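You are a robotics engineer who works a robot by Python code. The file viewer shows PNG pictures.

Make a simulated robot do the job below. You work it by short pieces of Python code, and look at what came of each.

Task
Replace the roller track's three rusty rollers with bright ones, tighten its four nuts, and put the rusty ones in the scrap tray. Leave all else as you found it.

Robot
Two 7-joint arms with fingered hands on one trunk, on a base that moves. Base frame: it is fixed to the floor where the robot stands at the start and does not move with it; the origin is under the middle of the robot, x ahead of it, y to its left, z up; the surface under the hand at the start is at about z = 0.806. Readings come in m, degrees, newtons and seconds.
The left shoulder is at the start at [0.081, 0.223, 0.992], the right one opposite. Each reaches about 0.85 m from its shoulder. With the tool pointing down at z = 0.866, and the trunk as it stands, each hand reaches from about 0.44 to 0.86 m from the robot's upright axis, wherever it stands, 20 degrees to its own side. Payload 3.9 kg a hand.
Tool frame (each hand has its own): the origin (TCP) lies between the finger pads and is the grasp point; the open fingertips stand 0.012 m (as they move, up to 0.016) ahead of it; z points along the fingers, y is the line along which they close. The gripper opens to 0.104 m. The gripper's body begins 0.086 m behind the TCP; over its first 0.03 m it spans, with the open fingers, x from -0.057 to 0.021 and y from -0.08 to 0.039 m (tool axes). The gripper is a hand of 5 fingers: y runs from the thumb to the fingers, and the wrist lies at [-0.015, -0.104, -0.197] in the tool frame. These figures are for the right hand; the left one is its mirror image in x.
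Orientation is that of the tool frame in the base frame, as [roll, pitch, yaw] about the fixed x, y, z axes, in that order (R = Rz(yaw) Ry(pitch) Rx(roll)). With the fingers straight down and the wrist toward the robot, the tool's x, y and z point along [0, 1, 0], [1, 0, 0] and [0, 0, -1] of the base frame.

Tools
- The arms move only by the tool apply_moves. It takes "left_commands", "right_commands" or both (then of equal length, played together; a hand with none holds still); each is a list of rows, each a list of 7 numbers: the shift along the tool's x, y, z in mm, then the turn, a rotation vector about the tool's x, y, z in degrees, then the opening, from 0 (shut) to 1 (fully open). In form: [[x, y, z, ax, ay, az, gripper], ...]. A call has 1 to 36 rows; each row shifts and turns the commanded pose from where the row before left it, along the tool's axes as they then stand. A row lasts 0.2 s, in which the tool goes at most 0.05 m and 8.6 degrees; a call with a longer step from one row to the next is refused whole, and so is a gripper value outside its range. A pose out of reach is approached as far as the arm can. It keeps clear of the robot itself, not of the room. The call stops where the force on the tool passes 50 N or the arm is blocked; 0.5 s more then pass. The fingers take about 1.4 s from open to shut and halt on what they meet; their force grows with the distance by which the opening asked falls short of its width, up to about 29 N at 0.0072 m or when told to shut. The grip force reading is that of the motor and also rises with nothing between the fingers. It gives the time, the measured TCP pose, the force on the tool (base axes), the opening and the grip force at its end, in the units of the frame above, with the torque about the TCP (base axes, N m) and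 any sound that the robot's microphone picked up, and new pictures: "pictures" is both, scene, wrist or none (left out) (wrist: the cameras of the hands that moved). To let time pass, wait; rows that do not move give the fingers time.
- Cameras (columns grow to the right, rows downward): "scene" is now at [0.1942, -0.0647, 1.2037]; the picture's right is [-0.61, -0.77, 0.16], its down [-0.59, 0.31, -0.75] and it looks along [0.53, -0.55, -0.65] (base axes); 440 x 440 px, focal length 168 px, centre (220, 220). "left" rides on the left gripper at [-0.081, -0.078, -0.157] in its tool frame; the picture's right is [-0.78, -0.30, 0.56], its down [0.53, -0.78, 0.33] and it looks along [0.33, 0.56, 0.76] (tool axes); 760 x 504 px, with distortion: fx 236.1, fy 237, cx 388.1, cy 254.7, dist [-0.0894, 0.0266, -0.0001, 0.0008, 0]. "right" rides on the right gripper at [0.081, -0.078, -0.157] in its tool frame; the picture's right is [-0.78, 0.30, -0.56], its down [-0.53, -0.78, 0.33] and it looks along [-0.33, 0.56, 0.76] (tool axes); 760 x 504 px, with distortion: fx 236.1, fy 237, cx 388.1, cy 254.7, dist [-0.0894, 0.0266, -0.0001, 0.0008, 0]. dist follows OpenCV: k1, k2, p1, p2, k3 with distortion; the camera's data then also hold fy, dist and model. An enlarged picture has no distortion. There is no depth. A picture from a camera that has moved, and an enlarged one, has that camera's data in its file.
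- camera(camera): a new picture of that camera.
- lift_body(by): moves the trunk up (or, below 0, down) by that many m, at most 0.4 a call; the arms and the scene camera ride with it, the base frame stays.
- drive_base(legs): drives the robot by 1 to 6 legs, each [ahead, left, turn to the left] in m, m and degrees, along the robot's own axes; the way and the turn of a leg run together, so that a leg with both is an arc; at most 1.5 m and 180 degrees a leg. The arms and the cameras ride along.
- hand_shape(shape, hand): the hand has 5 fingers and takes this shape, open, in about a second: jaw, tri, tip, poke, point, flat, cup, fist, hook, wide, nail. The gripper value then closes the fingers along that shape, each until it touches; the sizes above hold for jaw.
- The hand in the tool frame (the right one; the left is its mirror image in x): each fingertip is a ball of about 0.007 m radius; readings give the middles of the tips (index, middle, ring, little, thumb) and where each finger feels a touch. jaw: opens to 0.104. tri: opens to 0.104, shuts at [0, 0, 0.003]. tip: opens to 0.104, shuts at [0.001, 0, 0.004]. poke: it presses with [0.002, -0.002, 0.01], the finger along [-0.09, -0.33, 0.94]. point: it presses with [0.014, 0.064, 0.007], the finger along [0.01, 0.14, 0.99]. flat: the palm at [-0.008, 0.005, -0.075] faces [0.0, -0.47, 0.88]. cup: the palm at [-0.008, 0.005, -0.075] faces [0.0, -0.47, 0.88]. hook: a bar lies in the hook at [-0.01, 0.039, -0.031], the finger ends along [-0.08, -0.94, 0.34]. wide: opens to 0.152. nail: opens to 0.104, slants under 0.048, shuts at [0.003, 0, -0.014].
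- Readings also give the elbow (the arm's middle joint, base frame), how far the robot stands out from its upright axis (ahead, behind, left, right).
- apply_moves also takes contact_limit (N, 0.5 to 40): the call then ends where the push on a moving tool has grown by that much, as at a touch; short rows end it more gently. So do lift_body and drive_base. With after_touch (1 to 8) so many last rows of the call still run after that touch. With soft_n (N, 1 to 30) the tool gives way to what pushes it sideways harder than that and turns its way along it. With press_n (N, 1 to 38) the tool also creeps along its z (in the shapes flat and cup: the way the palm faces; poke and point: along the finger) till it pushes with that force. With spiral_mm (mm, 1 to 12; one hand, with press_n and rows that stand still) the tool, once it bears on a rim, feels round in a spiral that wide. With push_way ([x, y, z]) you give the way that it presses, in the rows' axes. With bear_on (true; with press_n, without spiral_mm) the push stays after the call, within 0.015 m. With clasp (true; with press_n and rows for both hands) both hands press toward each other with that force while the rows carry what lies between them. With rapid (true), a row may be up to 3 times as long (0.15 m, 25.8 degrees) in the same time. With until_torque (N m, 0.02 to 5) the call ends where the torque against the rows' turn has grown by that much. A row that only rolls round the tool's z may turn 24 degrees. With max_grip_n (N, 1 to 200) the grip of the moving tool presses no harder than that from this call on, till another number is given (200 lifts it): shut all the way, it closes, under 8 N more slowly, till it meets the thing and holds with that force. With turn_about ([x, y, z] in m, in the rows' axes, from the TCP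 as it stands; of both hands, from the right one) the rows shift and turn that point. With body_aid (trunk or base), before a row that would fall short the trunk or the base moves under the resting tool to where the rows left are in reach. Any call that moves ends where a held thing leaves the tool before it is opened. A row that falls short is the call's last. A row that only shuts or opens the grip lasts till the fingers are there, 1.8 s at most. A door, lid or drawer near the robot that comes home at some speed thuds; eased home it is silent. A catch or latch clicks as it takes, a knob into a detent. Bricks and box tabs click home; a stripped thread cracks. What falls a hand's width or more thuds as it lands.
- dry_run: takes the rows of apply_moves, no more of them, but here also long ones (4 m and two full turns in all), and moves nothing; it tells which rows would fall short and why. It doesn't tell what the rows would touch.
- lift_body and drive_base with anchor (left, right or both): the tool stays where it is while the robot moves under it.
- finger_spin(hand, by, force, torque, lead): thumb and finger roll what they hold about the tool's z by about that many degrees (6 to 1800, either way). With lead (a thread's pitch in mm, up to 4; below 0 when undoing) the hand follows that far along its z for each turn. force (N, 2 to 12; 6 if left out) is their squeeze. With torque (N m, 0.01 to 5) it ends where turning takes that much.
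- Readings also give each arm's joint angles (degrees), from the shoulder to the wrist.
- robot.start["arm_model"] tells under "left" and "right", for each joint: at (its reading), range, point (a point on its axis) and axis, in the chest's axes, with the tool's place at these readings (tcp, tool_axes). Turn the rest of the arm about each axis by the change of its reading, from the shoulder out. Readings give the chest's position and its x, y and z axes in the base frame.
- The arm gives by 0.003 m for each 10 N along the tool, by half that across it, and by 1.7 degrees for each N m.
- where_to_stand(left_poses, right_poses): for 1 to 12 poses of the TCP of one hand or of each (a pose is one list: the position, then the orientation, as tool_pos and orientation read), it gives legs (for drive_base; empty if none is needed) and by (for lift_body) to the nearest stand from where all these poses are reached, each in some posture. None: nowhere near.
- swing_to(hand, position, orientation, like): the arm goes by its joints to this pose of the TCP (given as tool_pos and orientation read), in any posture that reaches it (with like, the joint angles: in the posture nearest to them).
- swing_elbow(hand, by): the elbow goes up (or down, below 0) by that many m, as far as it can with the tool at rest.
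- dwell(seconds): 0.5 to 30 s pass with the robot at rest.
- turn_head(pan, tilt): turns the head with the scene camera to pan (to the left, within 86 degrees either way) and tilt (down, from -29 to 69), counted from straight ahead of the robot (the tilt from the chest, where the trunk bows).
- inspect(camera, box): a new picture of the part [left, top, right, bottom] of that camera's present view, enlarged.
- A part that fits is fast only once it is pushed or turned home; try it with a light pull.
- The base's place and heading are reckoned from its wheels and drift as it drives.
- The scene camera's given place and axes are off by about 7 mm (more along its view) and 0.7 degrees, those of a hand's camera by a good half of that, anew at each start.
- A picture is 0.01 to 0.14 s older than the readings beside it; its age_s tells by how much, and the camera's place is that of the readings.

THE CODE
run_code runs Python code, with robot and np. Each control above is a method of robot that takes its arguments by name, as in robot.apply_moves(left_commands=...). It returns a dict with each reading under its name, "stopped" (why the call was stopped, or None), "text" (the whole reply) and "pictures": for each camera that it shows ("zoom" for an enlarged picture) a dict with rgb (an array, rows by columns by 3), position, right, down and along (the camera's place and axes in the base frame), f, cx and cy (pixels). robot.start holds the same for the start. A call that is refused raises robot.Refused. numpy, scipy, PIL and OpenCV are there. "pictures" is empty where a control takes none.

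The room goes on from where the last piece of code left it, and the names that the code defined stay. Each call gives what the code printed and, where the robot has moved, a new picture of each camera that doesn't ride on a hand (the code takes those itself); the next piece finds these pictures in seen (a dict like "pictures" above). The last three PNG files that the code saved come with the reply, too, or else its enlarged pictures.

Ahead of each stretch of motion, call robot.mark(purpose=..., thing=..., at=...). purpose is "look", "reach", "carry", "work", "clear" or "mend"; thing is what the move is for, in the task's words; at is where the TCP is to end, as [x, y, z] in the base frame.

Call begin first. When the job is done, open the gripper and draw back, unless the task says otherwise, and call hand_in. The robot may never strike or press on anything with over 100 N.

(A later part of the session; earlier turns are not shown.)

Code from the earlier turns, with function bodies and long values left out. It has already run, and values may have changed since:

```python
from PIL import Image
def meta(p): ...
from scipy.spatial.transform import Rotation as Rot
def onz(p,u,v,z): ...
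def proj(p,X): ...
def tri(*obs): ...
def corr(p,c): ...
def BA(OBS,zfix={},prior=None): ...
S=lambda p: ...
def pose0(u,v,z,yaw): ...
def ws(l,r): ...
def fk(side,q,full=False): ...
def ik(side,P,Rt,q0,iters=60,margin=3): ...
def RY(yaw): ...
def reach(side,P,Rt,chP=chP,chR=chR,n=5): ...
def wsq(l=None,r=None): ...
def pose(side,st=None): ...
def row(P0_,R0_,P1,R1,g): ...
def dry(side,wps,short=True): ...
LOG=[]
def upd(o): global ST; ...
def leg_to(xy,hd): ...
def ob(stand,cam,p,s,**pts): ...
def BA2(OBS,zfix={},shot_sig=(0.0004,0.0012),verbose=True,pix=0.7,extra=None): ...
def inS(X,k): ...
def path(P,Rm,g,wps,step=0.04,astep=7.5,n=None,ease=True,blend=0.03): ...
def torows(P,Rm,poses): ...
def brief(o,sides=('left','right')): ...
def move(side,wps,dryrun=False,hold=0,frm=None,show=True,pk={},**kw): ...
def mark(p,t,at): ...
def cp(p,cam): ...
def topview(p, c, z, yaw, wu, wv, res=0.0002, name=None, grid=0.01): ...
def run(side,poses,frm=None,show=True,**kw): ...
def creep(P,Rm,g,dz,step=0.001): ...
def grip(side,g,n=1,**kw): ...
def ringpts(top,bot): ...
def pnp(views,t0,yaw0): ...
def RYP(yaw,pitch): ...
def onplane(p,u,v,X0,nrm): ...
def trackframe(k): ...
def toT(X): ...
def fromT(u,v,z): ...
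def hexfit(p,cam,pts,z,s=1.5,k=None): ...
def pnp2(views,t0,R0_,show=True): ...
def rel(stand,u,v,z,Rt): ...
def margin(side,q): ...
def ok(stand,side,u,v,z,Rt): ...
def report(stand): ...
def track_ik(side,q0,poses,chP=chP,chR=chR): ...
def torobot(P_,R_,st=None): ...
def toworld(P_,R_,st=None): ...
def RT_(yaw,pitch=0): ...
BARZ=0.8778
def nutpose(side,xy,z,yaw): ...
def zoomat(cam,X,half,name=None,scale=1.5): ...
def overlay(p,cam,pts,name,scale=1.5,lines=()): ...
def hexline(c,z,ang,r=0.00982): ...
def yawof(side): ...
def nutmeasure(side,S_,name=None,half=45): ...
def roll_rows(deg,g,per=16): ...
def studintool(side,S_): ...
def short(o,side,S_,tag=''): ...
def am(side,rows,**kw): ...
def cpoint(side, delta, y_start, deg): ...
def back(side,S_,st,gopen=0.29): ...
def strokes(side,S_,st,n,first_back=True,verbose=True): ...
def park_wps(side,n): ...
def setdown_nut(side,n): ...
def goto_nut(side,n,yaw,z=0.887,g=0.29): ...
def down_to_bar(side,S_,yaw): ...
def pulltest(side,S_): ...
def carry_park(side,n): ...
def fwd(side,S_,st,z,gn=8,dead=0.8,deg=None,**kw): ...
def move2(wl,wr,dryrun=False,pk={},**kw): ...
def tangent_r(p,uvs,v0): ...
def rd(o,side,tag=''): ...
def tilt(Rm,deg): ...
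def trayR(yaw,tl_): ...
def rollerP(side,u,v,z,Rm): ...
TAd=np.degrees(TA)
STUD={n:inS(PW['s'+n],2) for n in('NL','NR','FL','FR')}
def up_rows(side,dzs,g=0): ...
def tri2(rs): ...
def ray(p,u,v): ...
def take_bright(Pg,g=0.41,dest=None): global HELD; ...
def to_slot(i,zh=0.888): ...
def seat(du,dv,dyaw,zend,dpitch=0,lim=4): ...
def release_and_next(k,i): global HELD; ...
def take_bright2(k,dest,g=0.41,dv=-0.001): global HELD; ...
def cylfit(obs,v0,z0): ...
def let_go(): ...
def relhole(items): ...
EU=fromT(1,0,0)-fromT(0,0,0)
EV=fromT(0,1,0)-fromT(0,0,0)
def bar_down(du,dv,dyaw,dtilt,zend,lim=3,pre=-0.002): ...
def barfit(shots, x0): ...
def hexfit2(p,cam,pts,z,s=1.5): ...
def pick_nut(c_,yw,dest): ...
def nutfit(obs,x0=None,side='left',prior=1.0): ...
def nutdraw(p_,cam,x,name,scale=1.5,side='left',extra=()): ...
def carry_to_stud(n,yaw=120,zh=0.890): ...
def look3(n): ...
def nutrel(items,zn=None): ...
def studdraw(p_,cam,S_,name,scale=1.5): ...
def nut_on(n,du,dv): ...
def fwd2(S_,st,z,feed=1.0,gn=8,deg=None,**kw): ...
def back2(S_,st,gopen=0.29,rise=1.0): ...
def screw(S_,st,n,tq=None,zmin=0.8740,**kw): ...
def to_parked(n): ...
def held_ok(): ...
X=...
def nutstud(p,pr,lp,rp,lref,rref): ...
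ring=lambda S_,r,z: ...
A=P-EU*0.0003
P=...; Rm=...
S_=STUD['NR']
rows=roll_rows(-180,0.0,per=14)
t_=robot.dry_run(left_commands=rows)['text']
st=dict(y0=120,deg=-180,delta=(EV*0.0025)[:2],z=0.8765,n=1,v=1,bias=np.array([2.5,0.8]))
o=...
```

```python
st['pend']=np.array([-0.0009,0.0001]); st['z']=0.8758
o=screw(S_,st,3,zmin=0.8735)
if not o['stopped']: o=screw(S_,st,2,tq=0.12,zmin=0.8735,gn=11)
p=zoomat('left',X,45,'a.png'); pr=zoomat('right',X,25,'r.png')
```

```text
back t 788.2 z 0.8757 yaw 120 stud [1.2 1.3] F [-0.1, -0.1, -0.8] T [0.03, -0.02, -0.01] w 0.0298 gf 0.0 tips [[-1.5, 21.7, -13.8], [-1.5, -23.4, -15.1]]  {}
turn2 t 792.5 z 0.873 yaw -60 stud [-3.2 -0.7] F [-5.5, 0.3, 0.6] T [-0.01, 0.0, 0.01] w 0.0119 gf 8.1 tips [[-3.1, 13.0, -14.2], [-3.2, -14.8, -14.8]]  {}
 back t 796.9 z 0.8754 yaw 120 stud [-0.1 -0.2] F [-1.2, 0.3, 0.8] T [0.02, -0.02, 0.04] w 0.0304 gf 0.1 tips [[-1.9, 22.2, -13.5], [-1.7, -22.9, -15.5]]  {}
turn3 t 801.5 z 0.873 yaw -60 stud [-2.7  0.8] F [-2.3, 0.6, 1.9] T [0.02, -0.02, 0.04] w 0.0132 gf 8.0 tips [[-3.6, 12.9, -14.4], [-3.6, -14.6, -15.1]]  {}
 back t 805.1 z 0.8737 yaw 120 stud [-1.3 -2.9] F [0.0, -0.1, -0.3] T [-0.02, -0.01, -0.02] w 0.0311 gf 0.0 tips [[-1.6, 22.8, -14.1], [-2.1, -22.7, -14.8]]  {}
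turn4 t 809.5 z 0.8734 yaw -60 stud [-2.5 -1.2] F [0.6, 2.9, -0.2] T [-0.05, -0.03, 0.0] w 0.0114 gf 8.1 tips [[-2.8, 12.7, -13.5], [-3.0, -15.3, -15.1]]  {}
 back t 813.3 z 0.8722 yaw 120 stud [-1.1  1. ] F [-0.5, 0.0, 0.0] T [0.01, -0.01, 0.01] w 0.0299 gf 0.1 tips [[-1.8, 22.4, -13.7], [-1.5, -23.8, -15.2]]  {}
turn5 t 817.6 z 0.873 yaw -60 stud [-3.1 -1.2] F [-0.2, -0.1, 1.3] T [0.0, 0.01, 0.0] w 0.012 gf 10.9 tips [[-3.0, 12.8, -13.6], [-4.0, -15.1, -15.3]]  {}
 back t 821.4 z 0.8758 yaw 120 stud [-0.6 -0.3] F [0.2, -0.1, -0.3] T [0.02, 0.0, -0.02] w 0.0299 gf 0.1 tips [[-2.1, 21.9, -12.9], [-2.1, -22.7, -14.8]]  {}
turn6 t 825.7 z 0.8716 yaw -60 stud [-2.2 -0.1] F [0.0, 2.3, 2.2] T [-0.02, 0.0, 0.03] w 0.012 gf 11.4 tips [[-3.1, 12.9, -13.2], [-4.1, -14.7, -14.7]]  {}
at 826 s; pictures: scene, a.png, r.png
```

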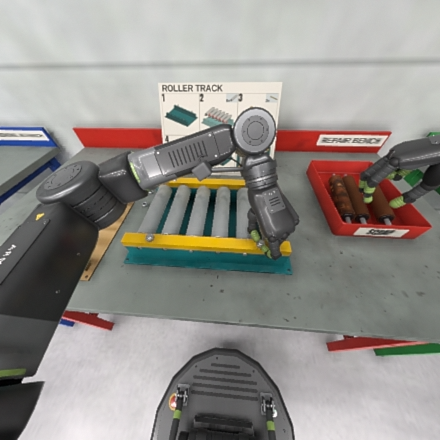

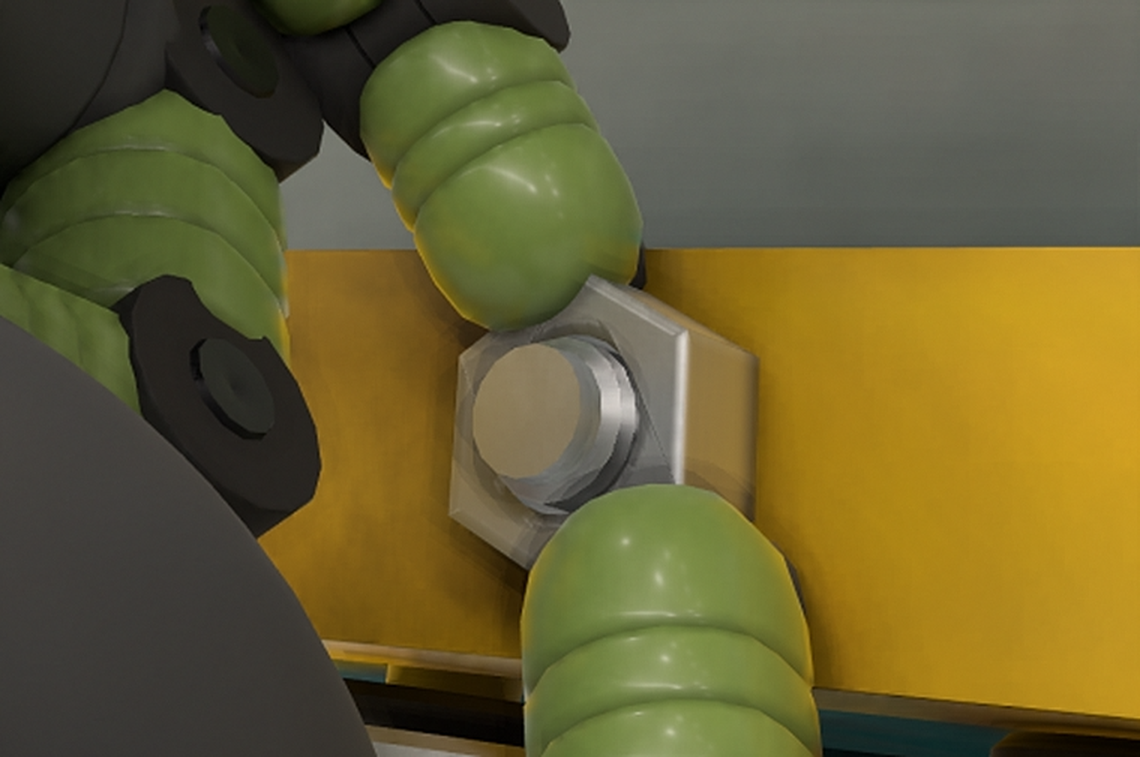

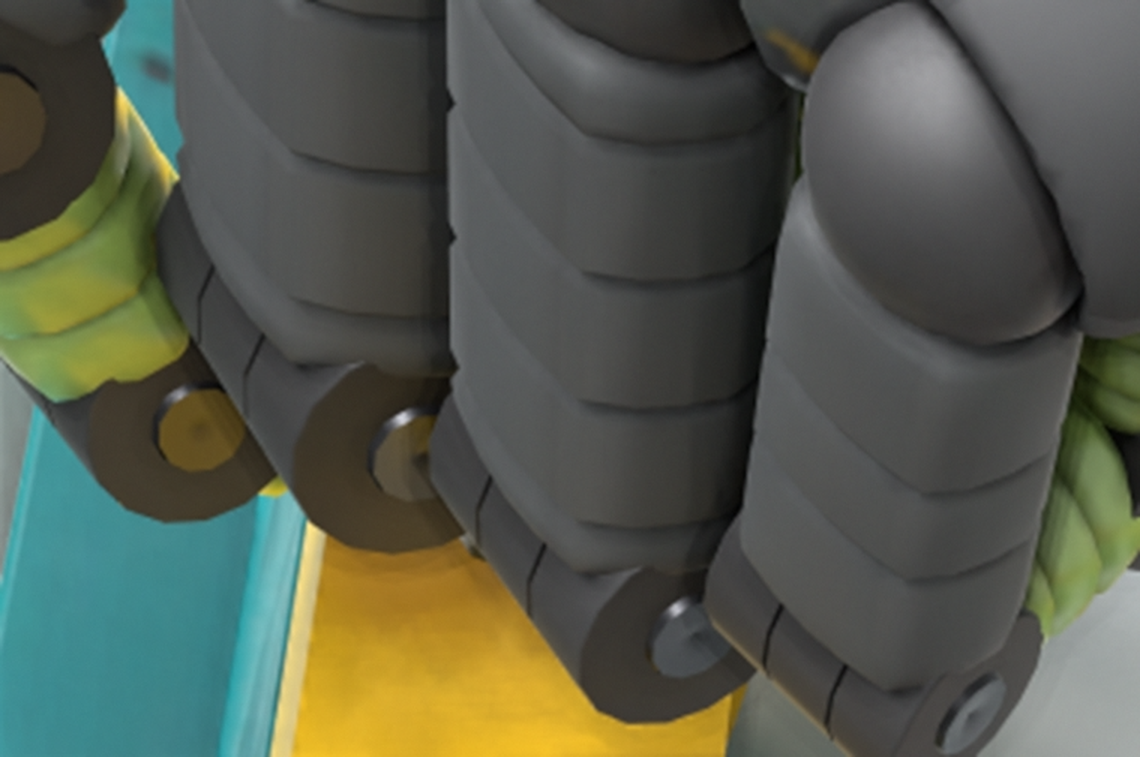

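```python
def montage(ps_,name,crop=(230,110,560,420),cols=4):
    ims=[q['rgb'][crop[1]:crop[3],crop[0]:crop[2]] for q in ps_]
    while len(ims)%cols: ims.append(np.zeros_like(ims[0]))
    Image.fromarray(np.vstack([np.hstack(ims[i:i+cols]) for i in range(0,len(ims),cols)])).save(name)
def tz_stud(o):
    P,Rm=pose('left'); tp=np.array(o['left_fingertips']); r=Rm@((tp[0]+tp[4])/2)
    return o['left_torque'][2]-np.cross(r,np.array(o['left_contact_force']))[2]
st2=dict(st,y0=60,deg=-120,delta=np.zeros(2))
o=back2(S_,st2,rise=1.5); short(o,'left',S_,'back')
d=studintool('left',S_)-np.array([-2.3,-0.5]); d=np.clip(0.6*d,-1.2,1.2); dz=float(np.clip((pose('left')[0][2]-0.8726)*1000,-1,1.5))
o=am('left',[[d[0],d[1],dz,0,0,0,0.2],[0,0,0,0,0,0,0.0]],max_grip_n=14); short(o,'left',S_,'shut')
pics=[zoomat('left',np.r_[S_[:2],0.886],45)]
for i in range(7):
    o=am('left',[[0,0,0,0,0,15,0]],turn_about=[-0.003,-0.0005,0]); short(o,'left',S_,'Tz %.3f'%tz_stud(o))
    pics.append(zoomat('left',np.r_[S_[:2],0.886],45))
    if tz_stud(o)>0.11 or o['left_fingertips'][4][0]<-0.0058 or np.linalg.norm(o['left_contact_force'][:2])>9: break
montage(pics,'m.png')
```

```text
back t 828.6 z 0.8726 yaw 60 stud [-2.5  1.1] F [-0.1, 0.0, -0.3] T [0.0, 0.01, 0.0] w 0.0302 gf 0.0 tips [[-1.7, 22.9, -12.6], [-1.3, -23.5, -14.4]]  {}
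shut t 830.1 z 0.8726 yaw 59 stud [-2.  -1.3] F [0.2, -0.2, 3.1] T [0.0, 0.02, -0.03] w 0.0134 gf 13.9 tips [[-2.8, 12.9, -13.3], [-2.1, -15.0, -15.2]]  {}
Tz 0.030 t 830.9 z 0.8727 yaw 45 stud [-2.4 -1.3] F [1.5, 0.4, 2.2] T [0.0, -0.01, 0.03] w 0.0131 gf 14.3 tips [[-2.8, 12.9, -13.3], [-2.4, -15.4, -15.0]]  {}
Tz 0.040 t 831.5 z 0.8732 yaw 30 stud [-2.8 -1.4] F [2.0, 0.0, 1.5] T [0.04, -0.02, 0.04] w 0.0128 gf 14.2 tips [[-2.8, 12.9, -13.3], [-2.4, -15.4, -15.0]]  {}
Tz 0.093 t 832.2 z 0.8733 yaw 15 stud [-4.  -1.4] F [2.4, 0.1, 2.7] T [0.0, 0.08, 0.09] w 0.0127 gf 14.1 tips [[-2.8, 12.9, -13.3], [-4.2, -15.5, -14.9]]  {}
Tz 0.164 t 832.8 z 0.8741 yaw 0 stud [-4.7 -0.2] F [3.4, -2.5, 2.0] T [0.0, 0.05, 0.17] w 0.0126 gf 14.5 tips [[-3.1, 13.8, -13.0], [-5.1, -14.9, -14.6]]  {}
at 833 s; pictures: scene, m.png
```

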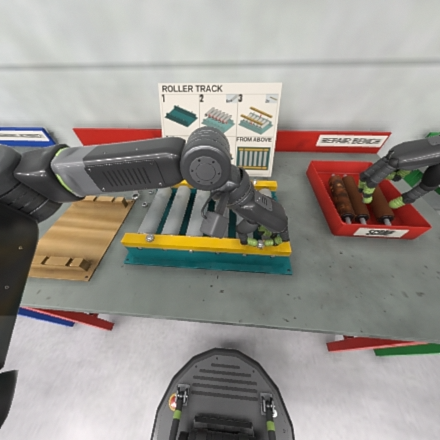

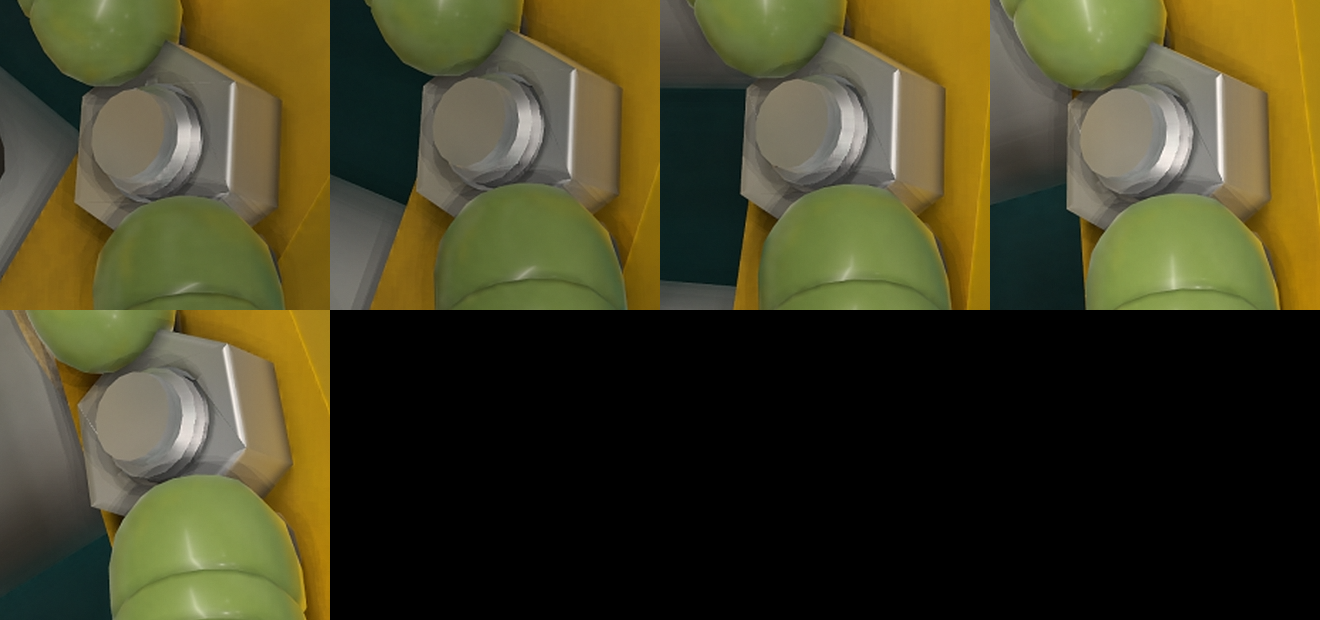

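```python
mark('clear','nut',np.r_[S_[:2],0.905])
o=am('left',[[0,0,-1.0,0,0,0,0.29]]); short(o,'left',S_,'open')
PN={'NR':zoomat('left',np.r_[S_[:2],0.886],45,'b.png')}
p,yw=to_parked('FR')
```

```text
open t 835.2 z 0.8725 yaw -0 stud [-2.  -0.7] F [0.0, 0.7, -0.2] T [0.01, -0.01, 0.04] w 0.0304 gf 0.2 tips [[-2.0, 21.7, -14.0], [-2.6, -23.3, -15.3]]  {}
over t 841.2 z 0.8136 yaw 88 stud [-1.1 -1.9] F [-0.2, 0.0, -0.7] T [-0.05, -0.01, 0.02] w 0.0304 gf 0.1 tips [[-2.0, 21.7, -14.0], [-2.6, -23.3, -15.3]]  {}
at 841 s; pictures: scene, b.png, a.png
```

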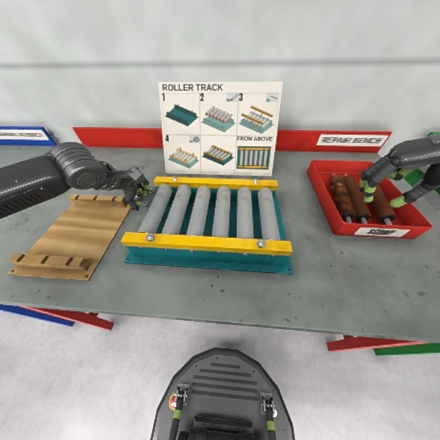

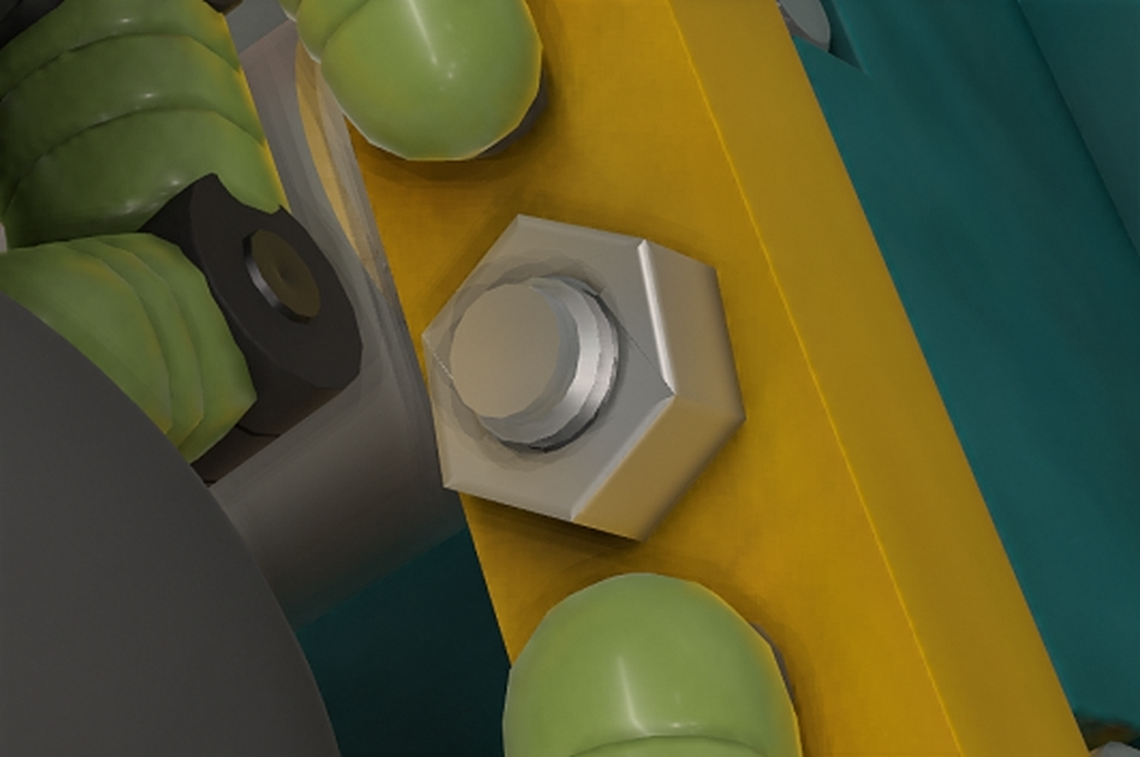

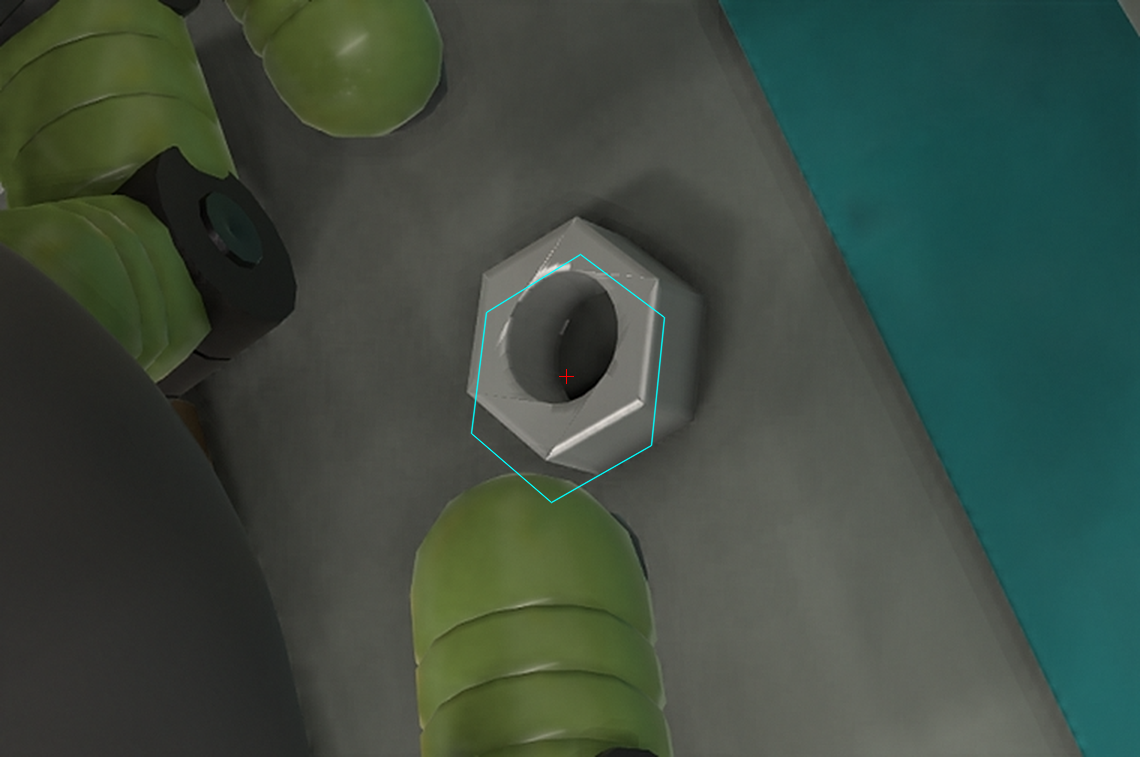

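```python
NA={'NL':7.8}
c_,r_,a_=hexfit2(PN['NR'],'left',[(520,214),(645,240),(675,394),(572,520),(445,488),(423,337)],0.886); NA['NR']=a_; print('NR angle',a_,r_,toT(c_))
c_=onz(cp(p,'left'),562/1.5,337/1.5,0.808); print(toT(c_))
pick_nut(c_,yw,np.r_[STUD['FR'][:2],0.876])
for y0,dg in((120,-180),(150,-180),(135,-180),(120,-150)):
    Pn,Rn=nutpose('left',STUD['FR'],0.875,y0)
    print(y0,dg,dry('left',[(Pn+[0,0,0.03],Rn)]+[nutpose('left',STUD['FR'],0.875,y) for y in np.linspace(y0,y0+dg,7)])[:150].split('\n')[0])
P,Rm=pose('left'); ph=zoomat('left',P+Rm@[-0.003,0,-0.013],45,'b.png'); print(held_ok())
```

```text
NR angle 20.728502177152933 9.73005299133092 [-0.1089 -0.1249  0.886 ]
[0.071  0.2321 0.808 ]
touch t 843.9 z 0.7932 yaw 88 stud [-4.1 -0.6] F [-0.2, 1.0, 2.0] T [0.01, 0.03, 0.0] w 0.029 gf 0.0 tips [[-2.1, 20.6, -13.7], [-1.2, -22.3, -15.0]] stopped in row 11 (left hand): the force on the tool changed by as much as was asked; the commanded pose now lies on the row's line, as far along as the tool got {}
shut t 845.9 z 0.7933 yaw 88 stud [-3.7 -0.4] F [-0.4, 0.3, 2.7] T [0.0, -0.03, 0.0] w 0.0119 gf 7.3 tips [[-3.3, 13.5, -14.2], [-2.6, -14.7, -14.5]]  {}
up t 846.9 z 0.8112 yaw 88 stud [-4.1 -0.4] F [-0.6, -0.4, 0.0] T [0.0, 0.0, 0.01] w 0.0118 gf 7.1 tips [[-3.9, 12.6, -12.9], [-2.6, -14.7, -14.5]]  {}
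120 -180 left hand would fall short: row 7, 8 (row 7: the arm is stretched; short by 0.001 m and 13.0 degrees; no clear posture reaches the last pose from here
150 -180 left hand would fall short: row 8 (row 8: the arm is stretched; short by 0.001 m and 13.0 degrees; no clear posture reaches the last pose from here; i
135 -180 left hand would fall short: row 8 (row 8: the arm is stretched; short by 0.001 m and 27.0 degrees; no clear posture reaches the last pose from here; i
120 -150 left hand would fall short: row 8 (row 8: joint 4 at its end (1 is at the shoulder); short by 0.001 m and 13.0 degrees; no clear posture reaches the l
True
at 847 s; pictures: scene, b.png
```

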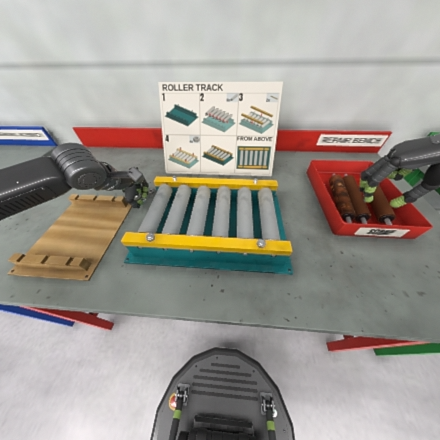

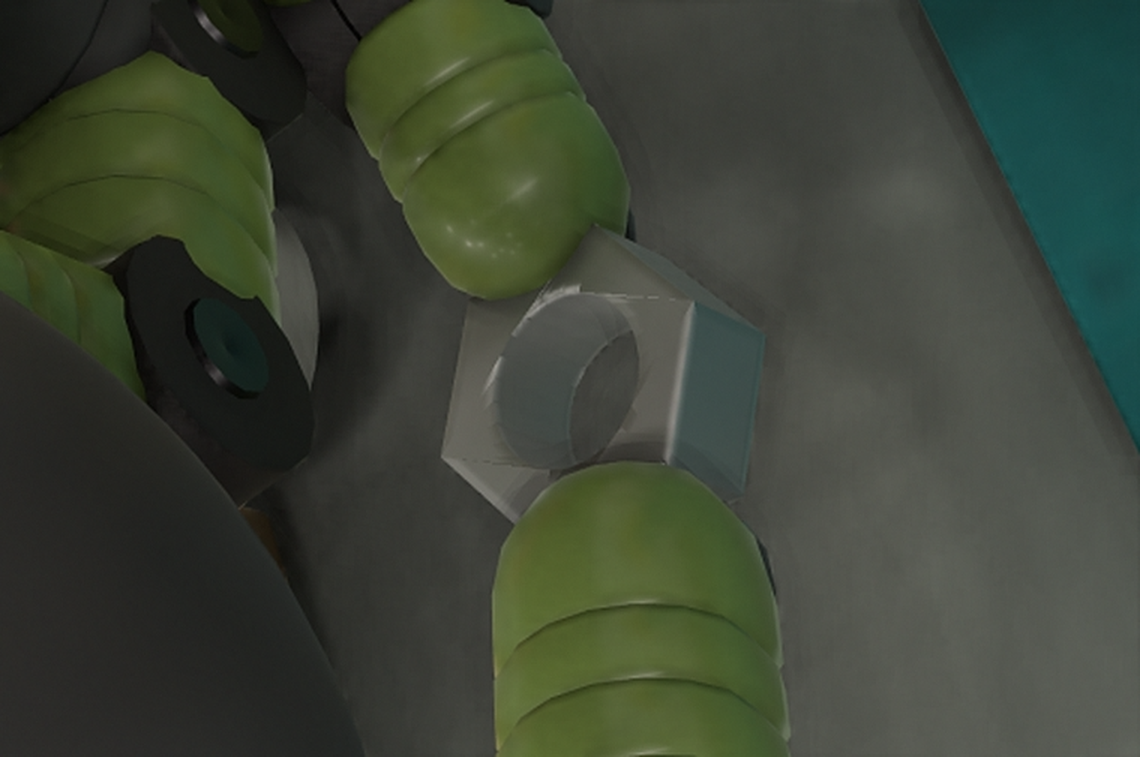

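```python
o=carry_to_stud('FR',yaw=125); X=np.r_[STUD['FR'][:2],0.892]
p=zoomat('left',X,45,'a.png'); pr=zoomat('right',X,25,'r.png')
```

```text
hover t 852.0 z 0.8888 yaw 125 stud [-1.3 -1.7] F [1.0, 0.5, -0.4] T [0.01, -0.02, 0.01] w 0.0119 gf 7.5 tips [[-3.9, 12.2, -13.0], [-2.6, -14.7, -14.5]]  {}
at 852 s; pictures: scene, a.png, r.png
```

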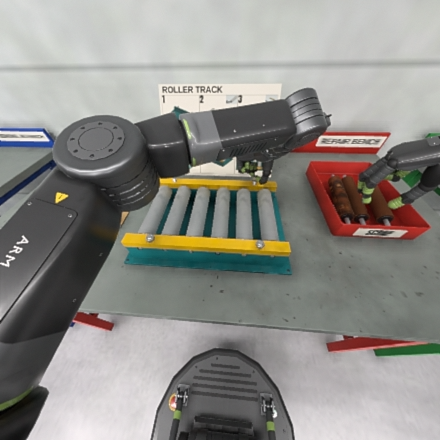

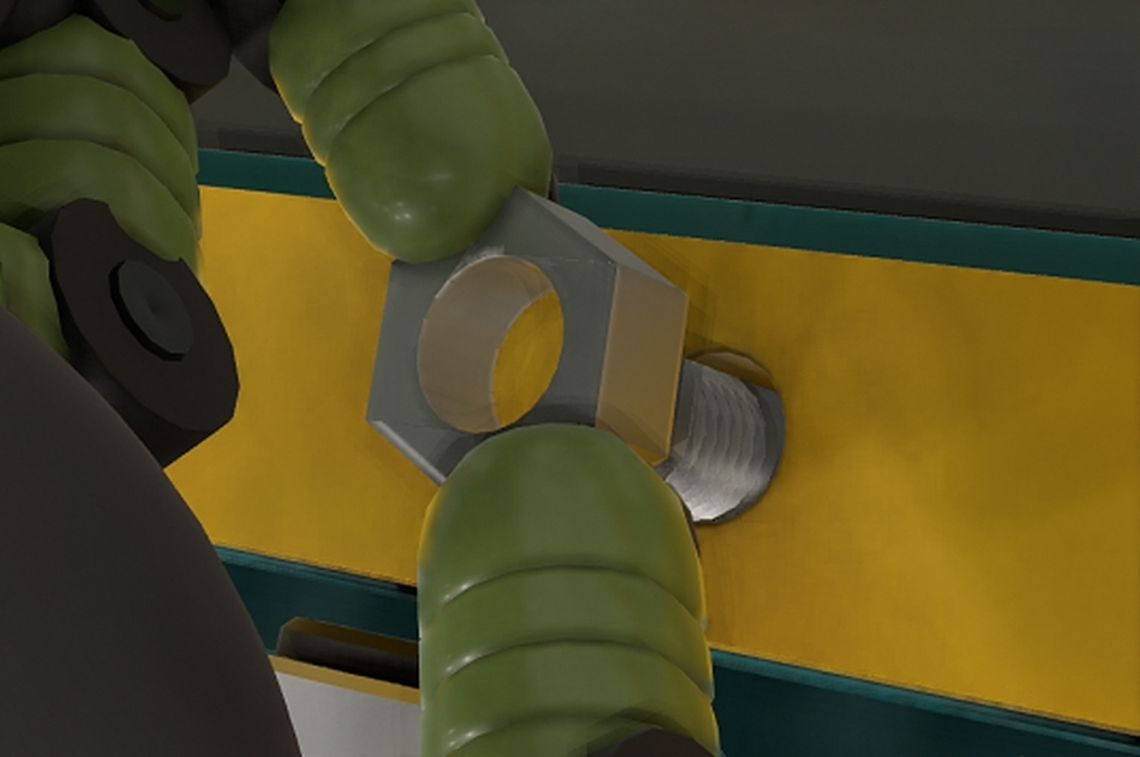

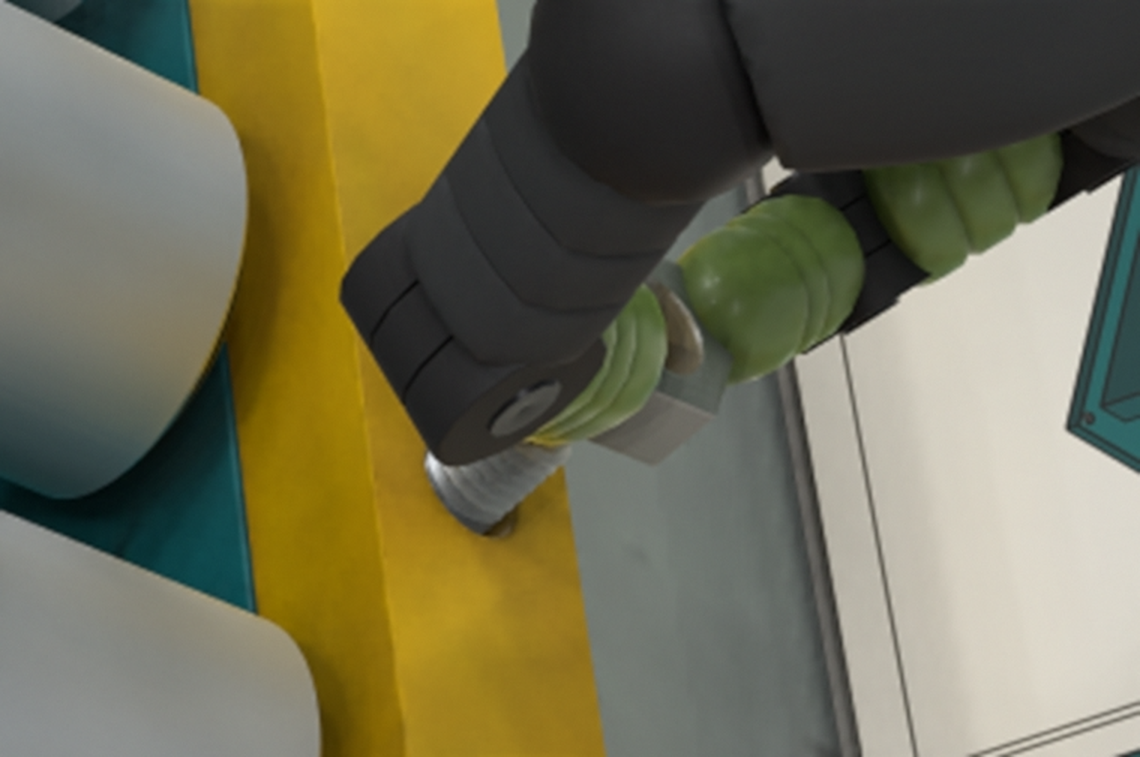

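```python
B=onz(cp(p,'left'),703/1.5,446/1.5,BARZ); studdraw(p,'left',B,'a.png')
ps=zoomat('scene',X,15,'c.png')
x=nutrel([(p,'left',1.5,(703,446),BARZ,(491,344))])
```

```text
left stud [ 0.1085 -0.1253  0.8778] nut-stud [ 1.75 -0.29] per mm z [-0.12 -0.76]
  du,dv,dz [ 1.75 -0.29 -0.  ]
at 852 s; pictures: a.png, c.png
```

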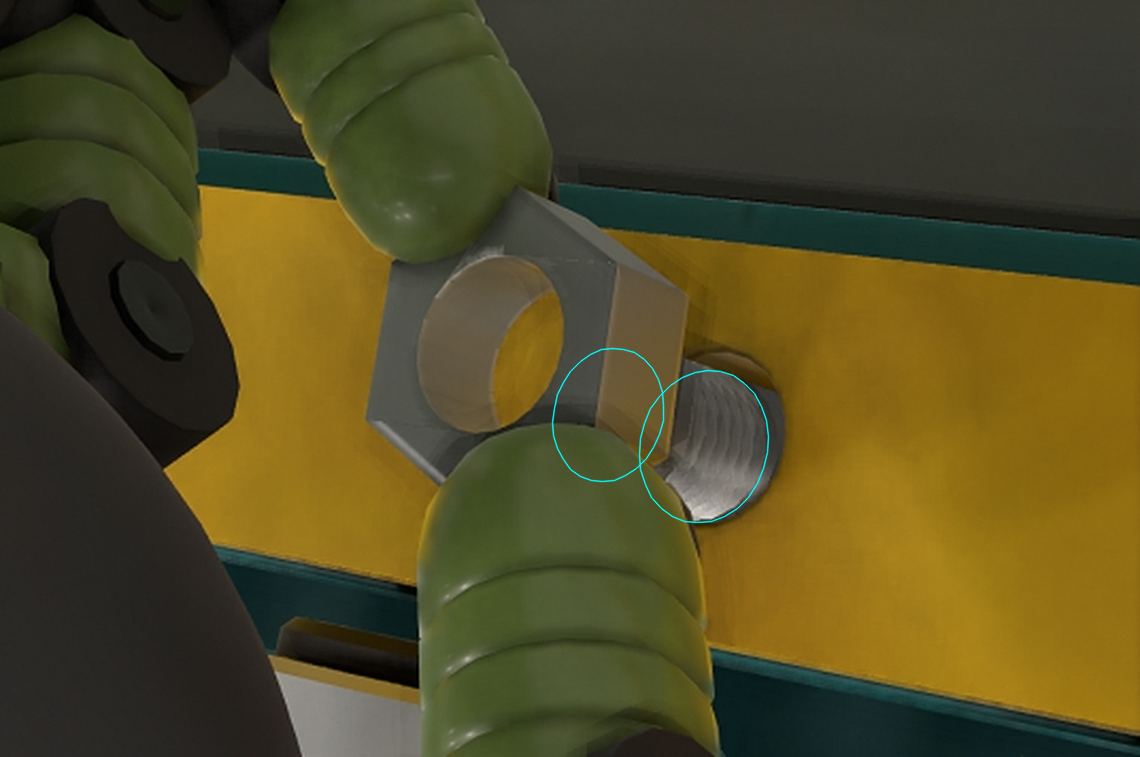

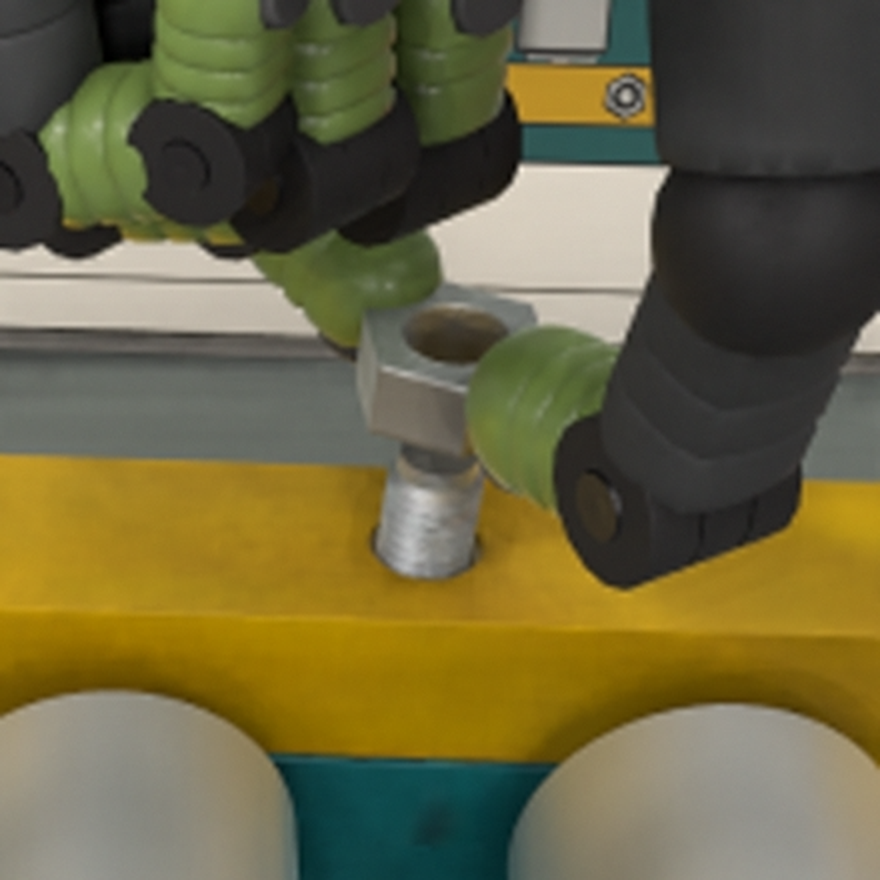

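```python
x=nutrel([(p,'left',1.5,(703,446),BARZ,(491,344)),(ps,'scene',2,(426,548),BARZ,(456,333))])
def nut_on(n,du,dv):
    P,Rm=pose('left'); tgt=P+EU*du/1000+EV*dv/1000
    A=np.r_[tgt[:2],min(P[2]-0.001,0.8875)]
    poses=path(P,Rm,0,[(A,Rm,0)],n=2)+creep(A,Rm,0,0.8725-A[2],0.0012)
    o=run('left',poses,contact_limit=2.5,show=False); short(o,'left',STUD[n],'on'); print('left over',((toT(pose('left')[0])-toT(tgt))[:2]*1000).round(2)); return o
if np.abs(x).max()<4:
    o=nut_on('FR',-x[0],-x[1]); X=np.r_[STUD['FR'][:2],0.888]
    p=zoomat('left',X,45,'a.png'); ps=zoomat('scene',X,15,'c.png')
```

```text
left stud [ 0.1085 -0.1253  0.8778] nut-stud [ 1.75 -0.29] per mm z [-0.12 -0.76]
   scene stud [ 0.1099 -0.125   0.8778] nut-stud [1.62 0.34] per mm z [-1.43  0.22]
  du,dv,dz [ 1.88  0.16 -0.31]
on t 855.1 z 0.8766 yaw 125 stud [-2.4 -1.5] F [0.9, 0.5, 2.6] T [0.0, -0.03, 0.04] w 0.0118 gf 6.9 tips [[-2.5, 12.5, -14.1], [-1.9, -16.1, -14.3]] stopped in row 13 (left hand): the force on the tool changed by as much as was asked; the commanded pose now lies on the row's line, as far along as the tool got {}
left over [1.06 0.96]
at 855 s; pictures: scene, a.png, c.png
```

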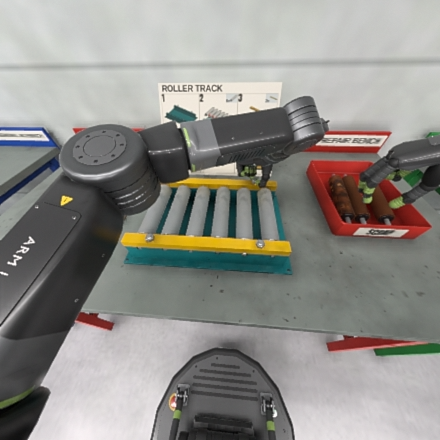

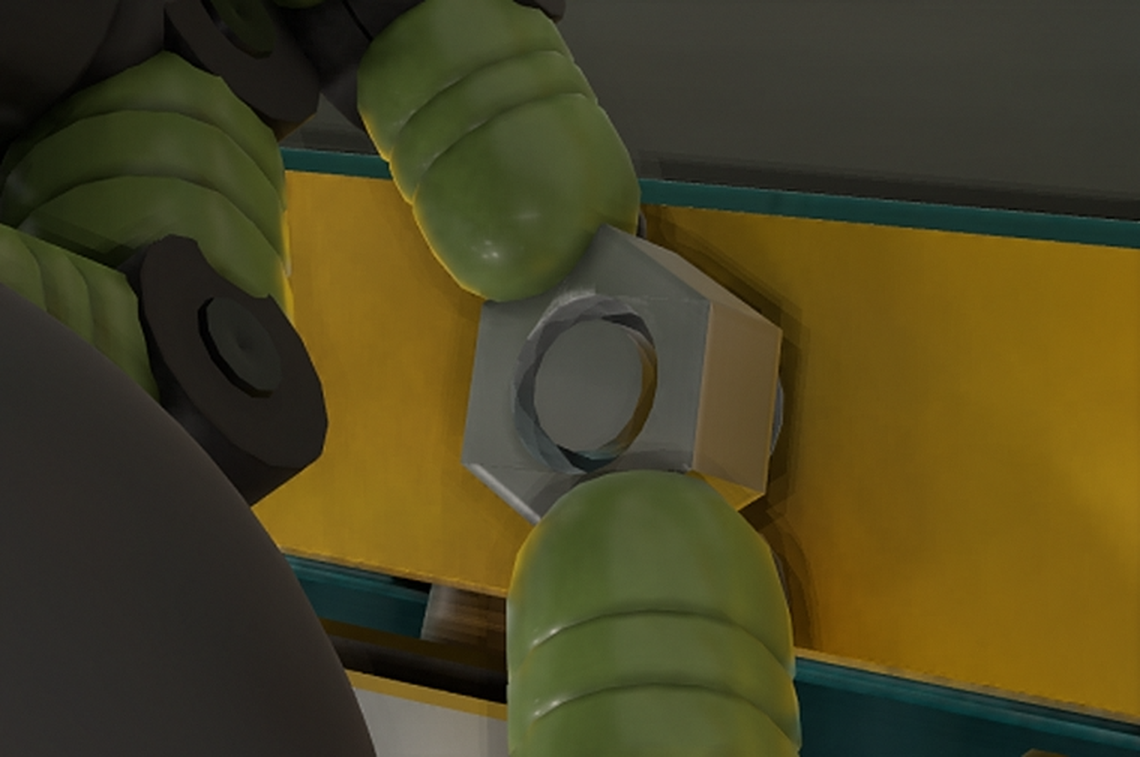

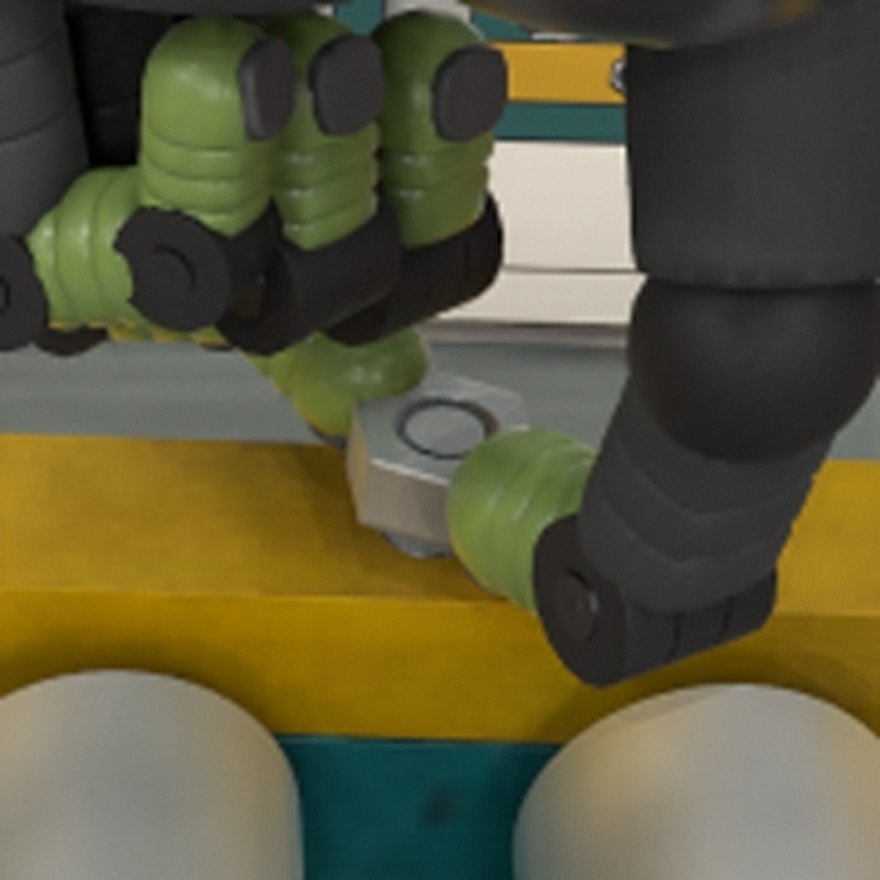

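```python
def start_nut(n,y0,deg):
    S_=STUD[n]; mark('work','nut',np.r_[S_[:2],0.872])
    o=am('left',roll_rows(deg,0.0,per=14),turn_about=[-0.0026,-0.0007,0.0],press_n=2,max_grip_n=8); short(o,'left',S_,'first')
    F=np.array(o['left_contact_force'][:2])
    return o,dict(y0=y0,deg=deg,delta=np.zeros(2),z=0.8762,n=1,v=1,pend=np.clip(F*0.00012,-0.0008,0.0008))
S_=STUD['FR']; o,st=start_nut('FR',125,-120)
if not o['stopped']: o=screw(S_,st,3,zmin=0.8735)
p=zoomat('left',X,45,'a.png')
```

```text
first t 857.6 z 0.8756 yaw 5 stud [-1.9 -1.6] F [3.0, -3.8, 1.2] T [-0.03, 0.05, 0.01] w 0.0118 gf 7.9 tips [[-3.7, 12.8, -14.0], [-2.0, -15.0, -13.7]]  {}
 back t 860.4 z 0.8758 yaw 125 stud [-4.  -0.2] F [0.0, -0.4, 0.0] T [-0.02, 0.0, 0.04] w 0.0297 gf 0.0 tips [[-2.7, 21.7, -14.1], [-2.2, -23.8, -13.6]]  {}
turn2 t 864.5 z 0.8741 yaw 5 stud [-2.7 -0.8] F [3.1, -0.5, 1.2] T [-0.06, 0.05, 0.03] w 0.0121 gf 8.1 tips [[-2.5, 12.7, -13.3], [-1.8, -14.8, -14.9]]  {}
 back t 867.6 z 0.8772 yaw 125 stud [-3.  -0.5] F [0.4, 0.7, -0.3] T [-0.01, 0.01, 0.01] w 0.0292 gf 0.1 tips [[-1.7, 22.1, -12.8], [-1.9, -22.9, -14.8]]  {}
turn3 t 871.2 z 0.8736 yaw 5 stud [-3.4 -1.2] F [1.4, -0.3, -0.1] T [-0.04, 0.03, 0.04] w 0.0115 gf 7.5 tips [[-3.1, 12.9, -13.9], [-2.7, -14.7, -14.9]]  {}
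 back t 874.1 z 0.8752 yaw 125 stud [-1.9 -0.1] F [0.0, -0.5, -0.5] T [0.01, 0.03, 0.01] w 0.0296 gf 0.0 tips [[-2.2, 21.9, -13.8], [-2.3, -23.0, -14.1]]  {}
turn4 t 877.9 z 0.8731 yaw 5 stud [-3.3 -0.9] F [3.8, 0.2, 0.4] T [-0.04, 0.07, 0.04] w 0.0123 gf 8.3 tips [[-2.9, 12.8, -12.9], [-3.3, -14.6, -14.8]]  {}
at 878 s; pictures: scene, a.png
```

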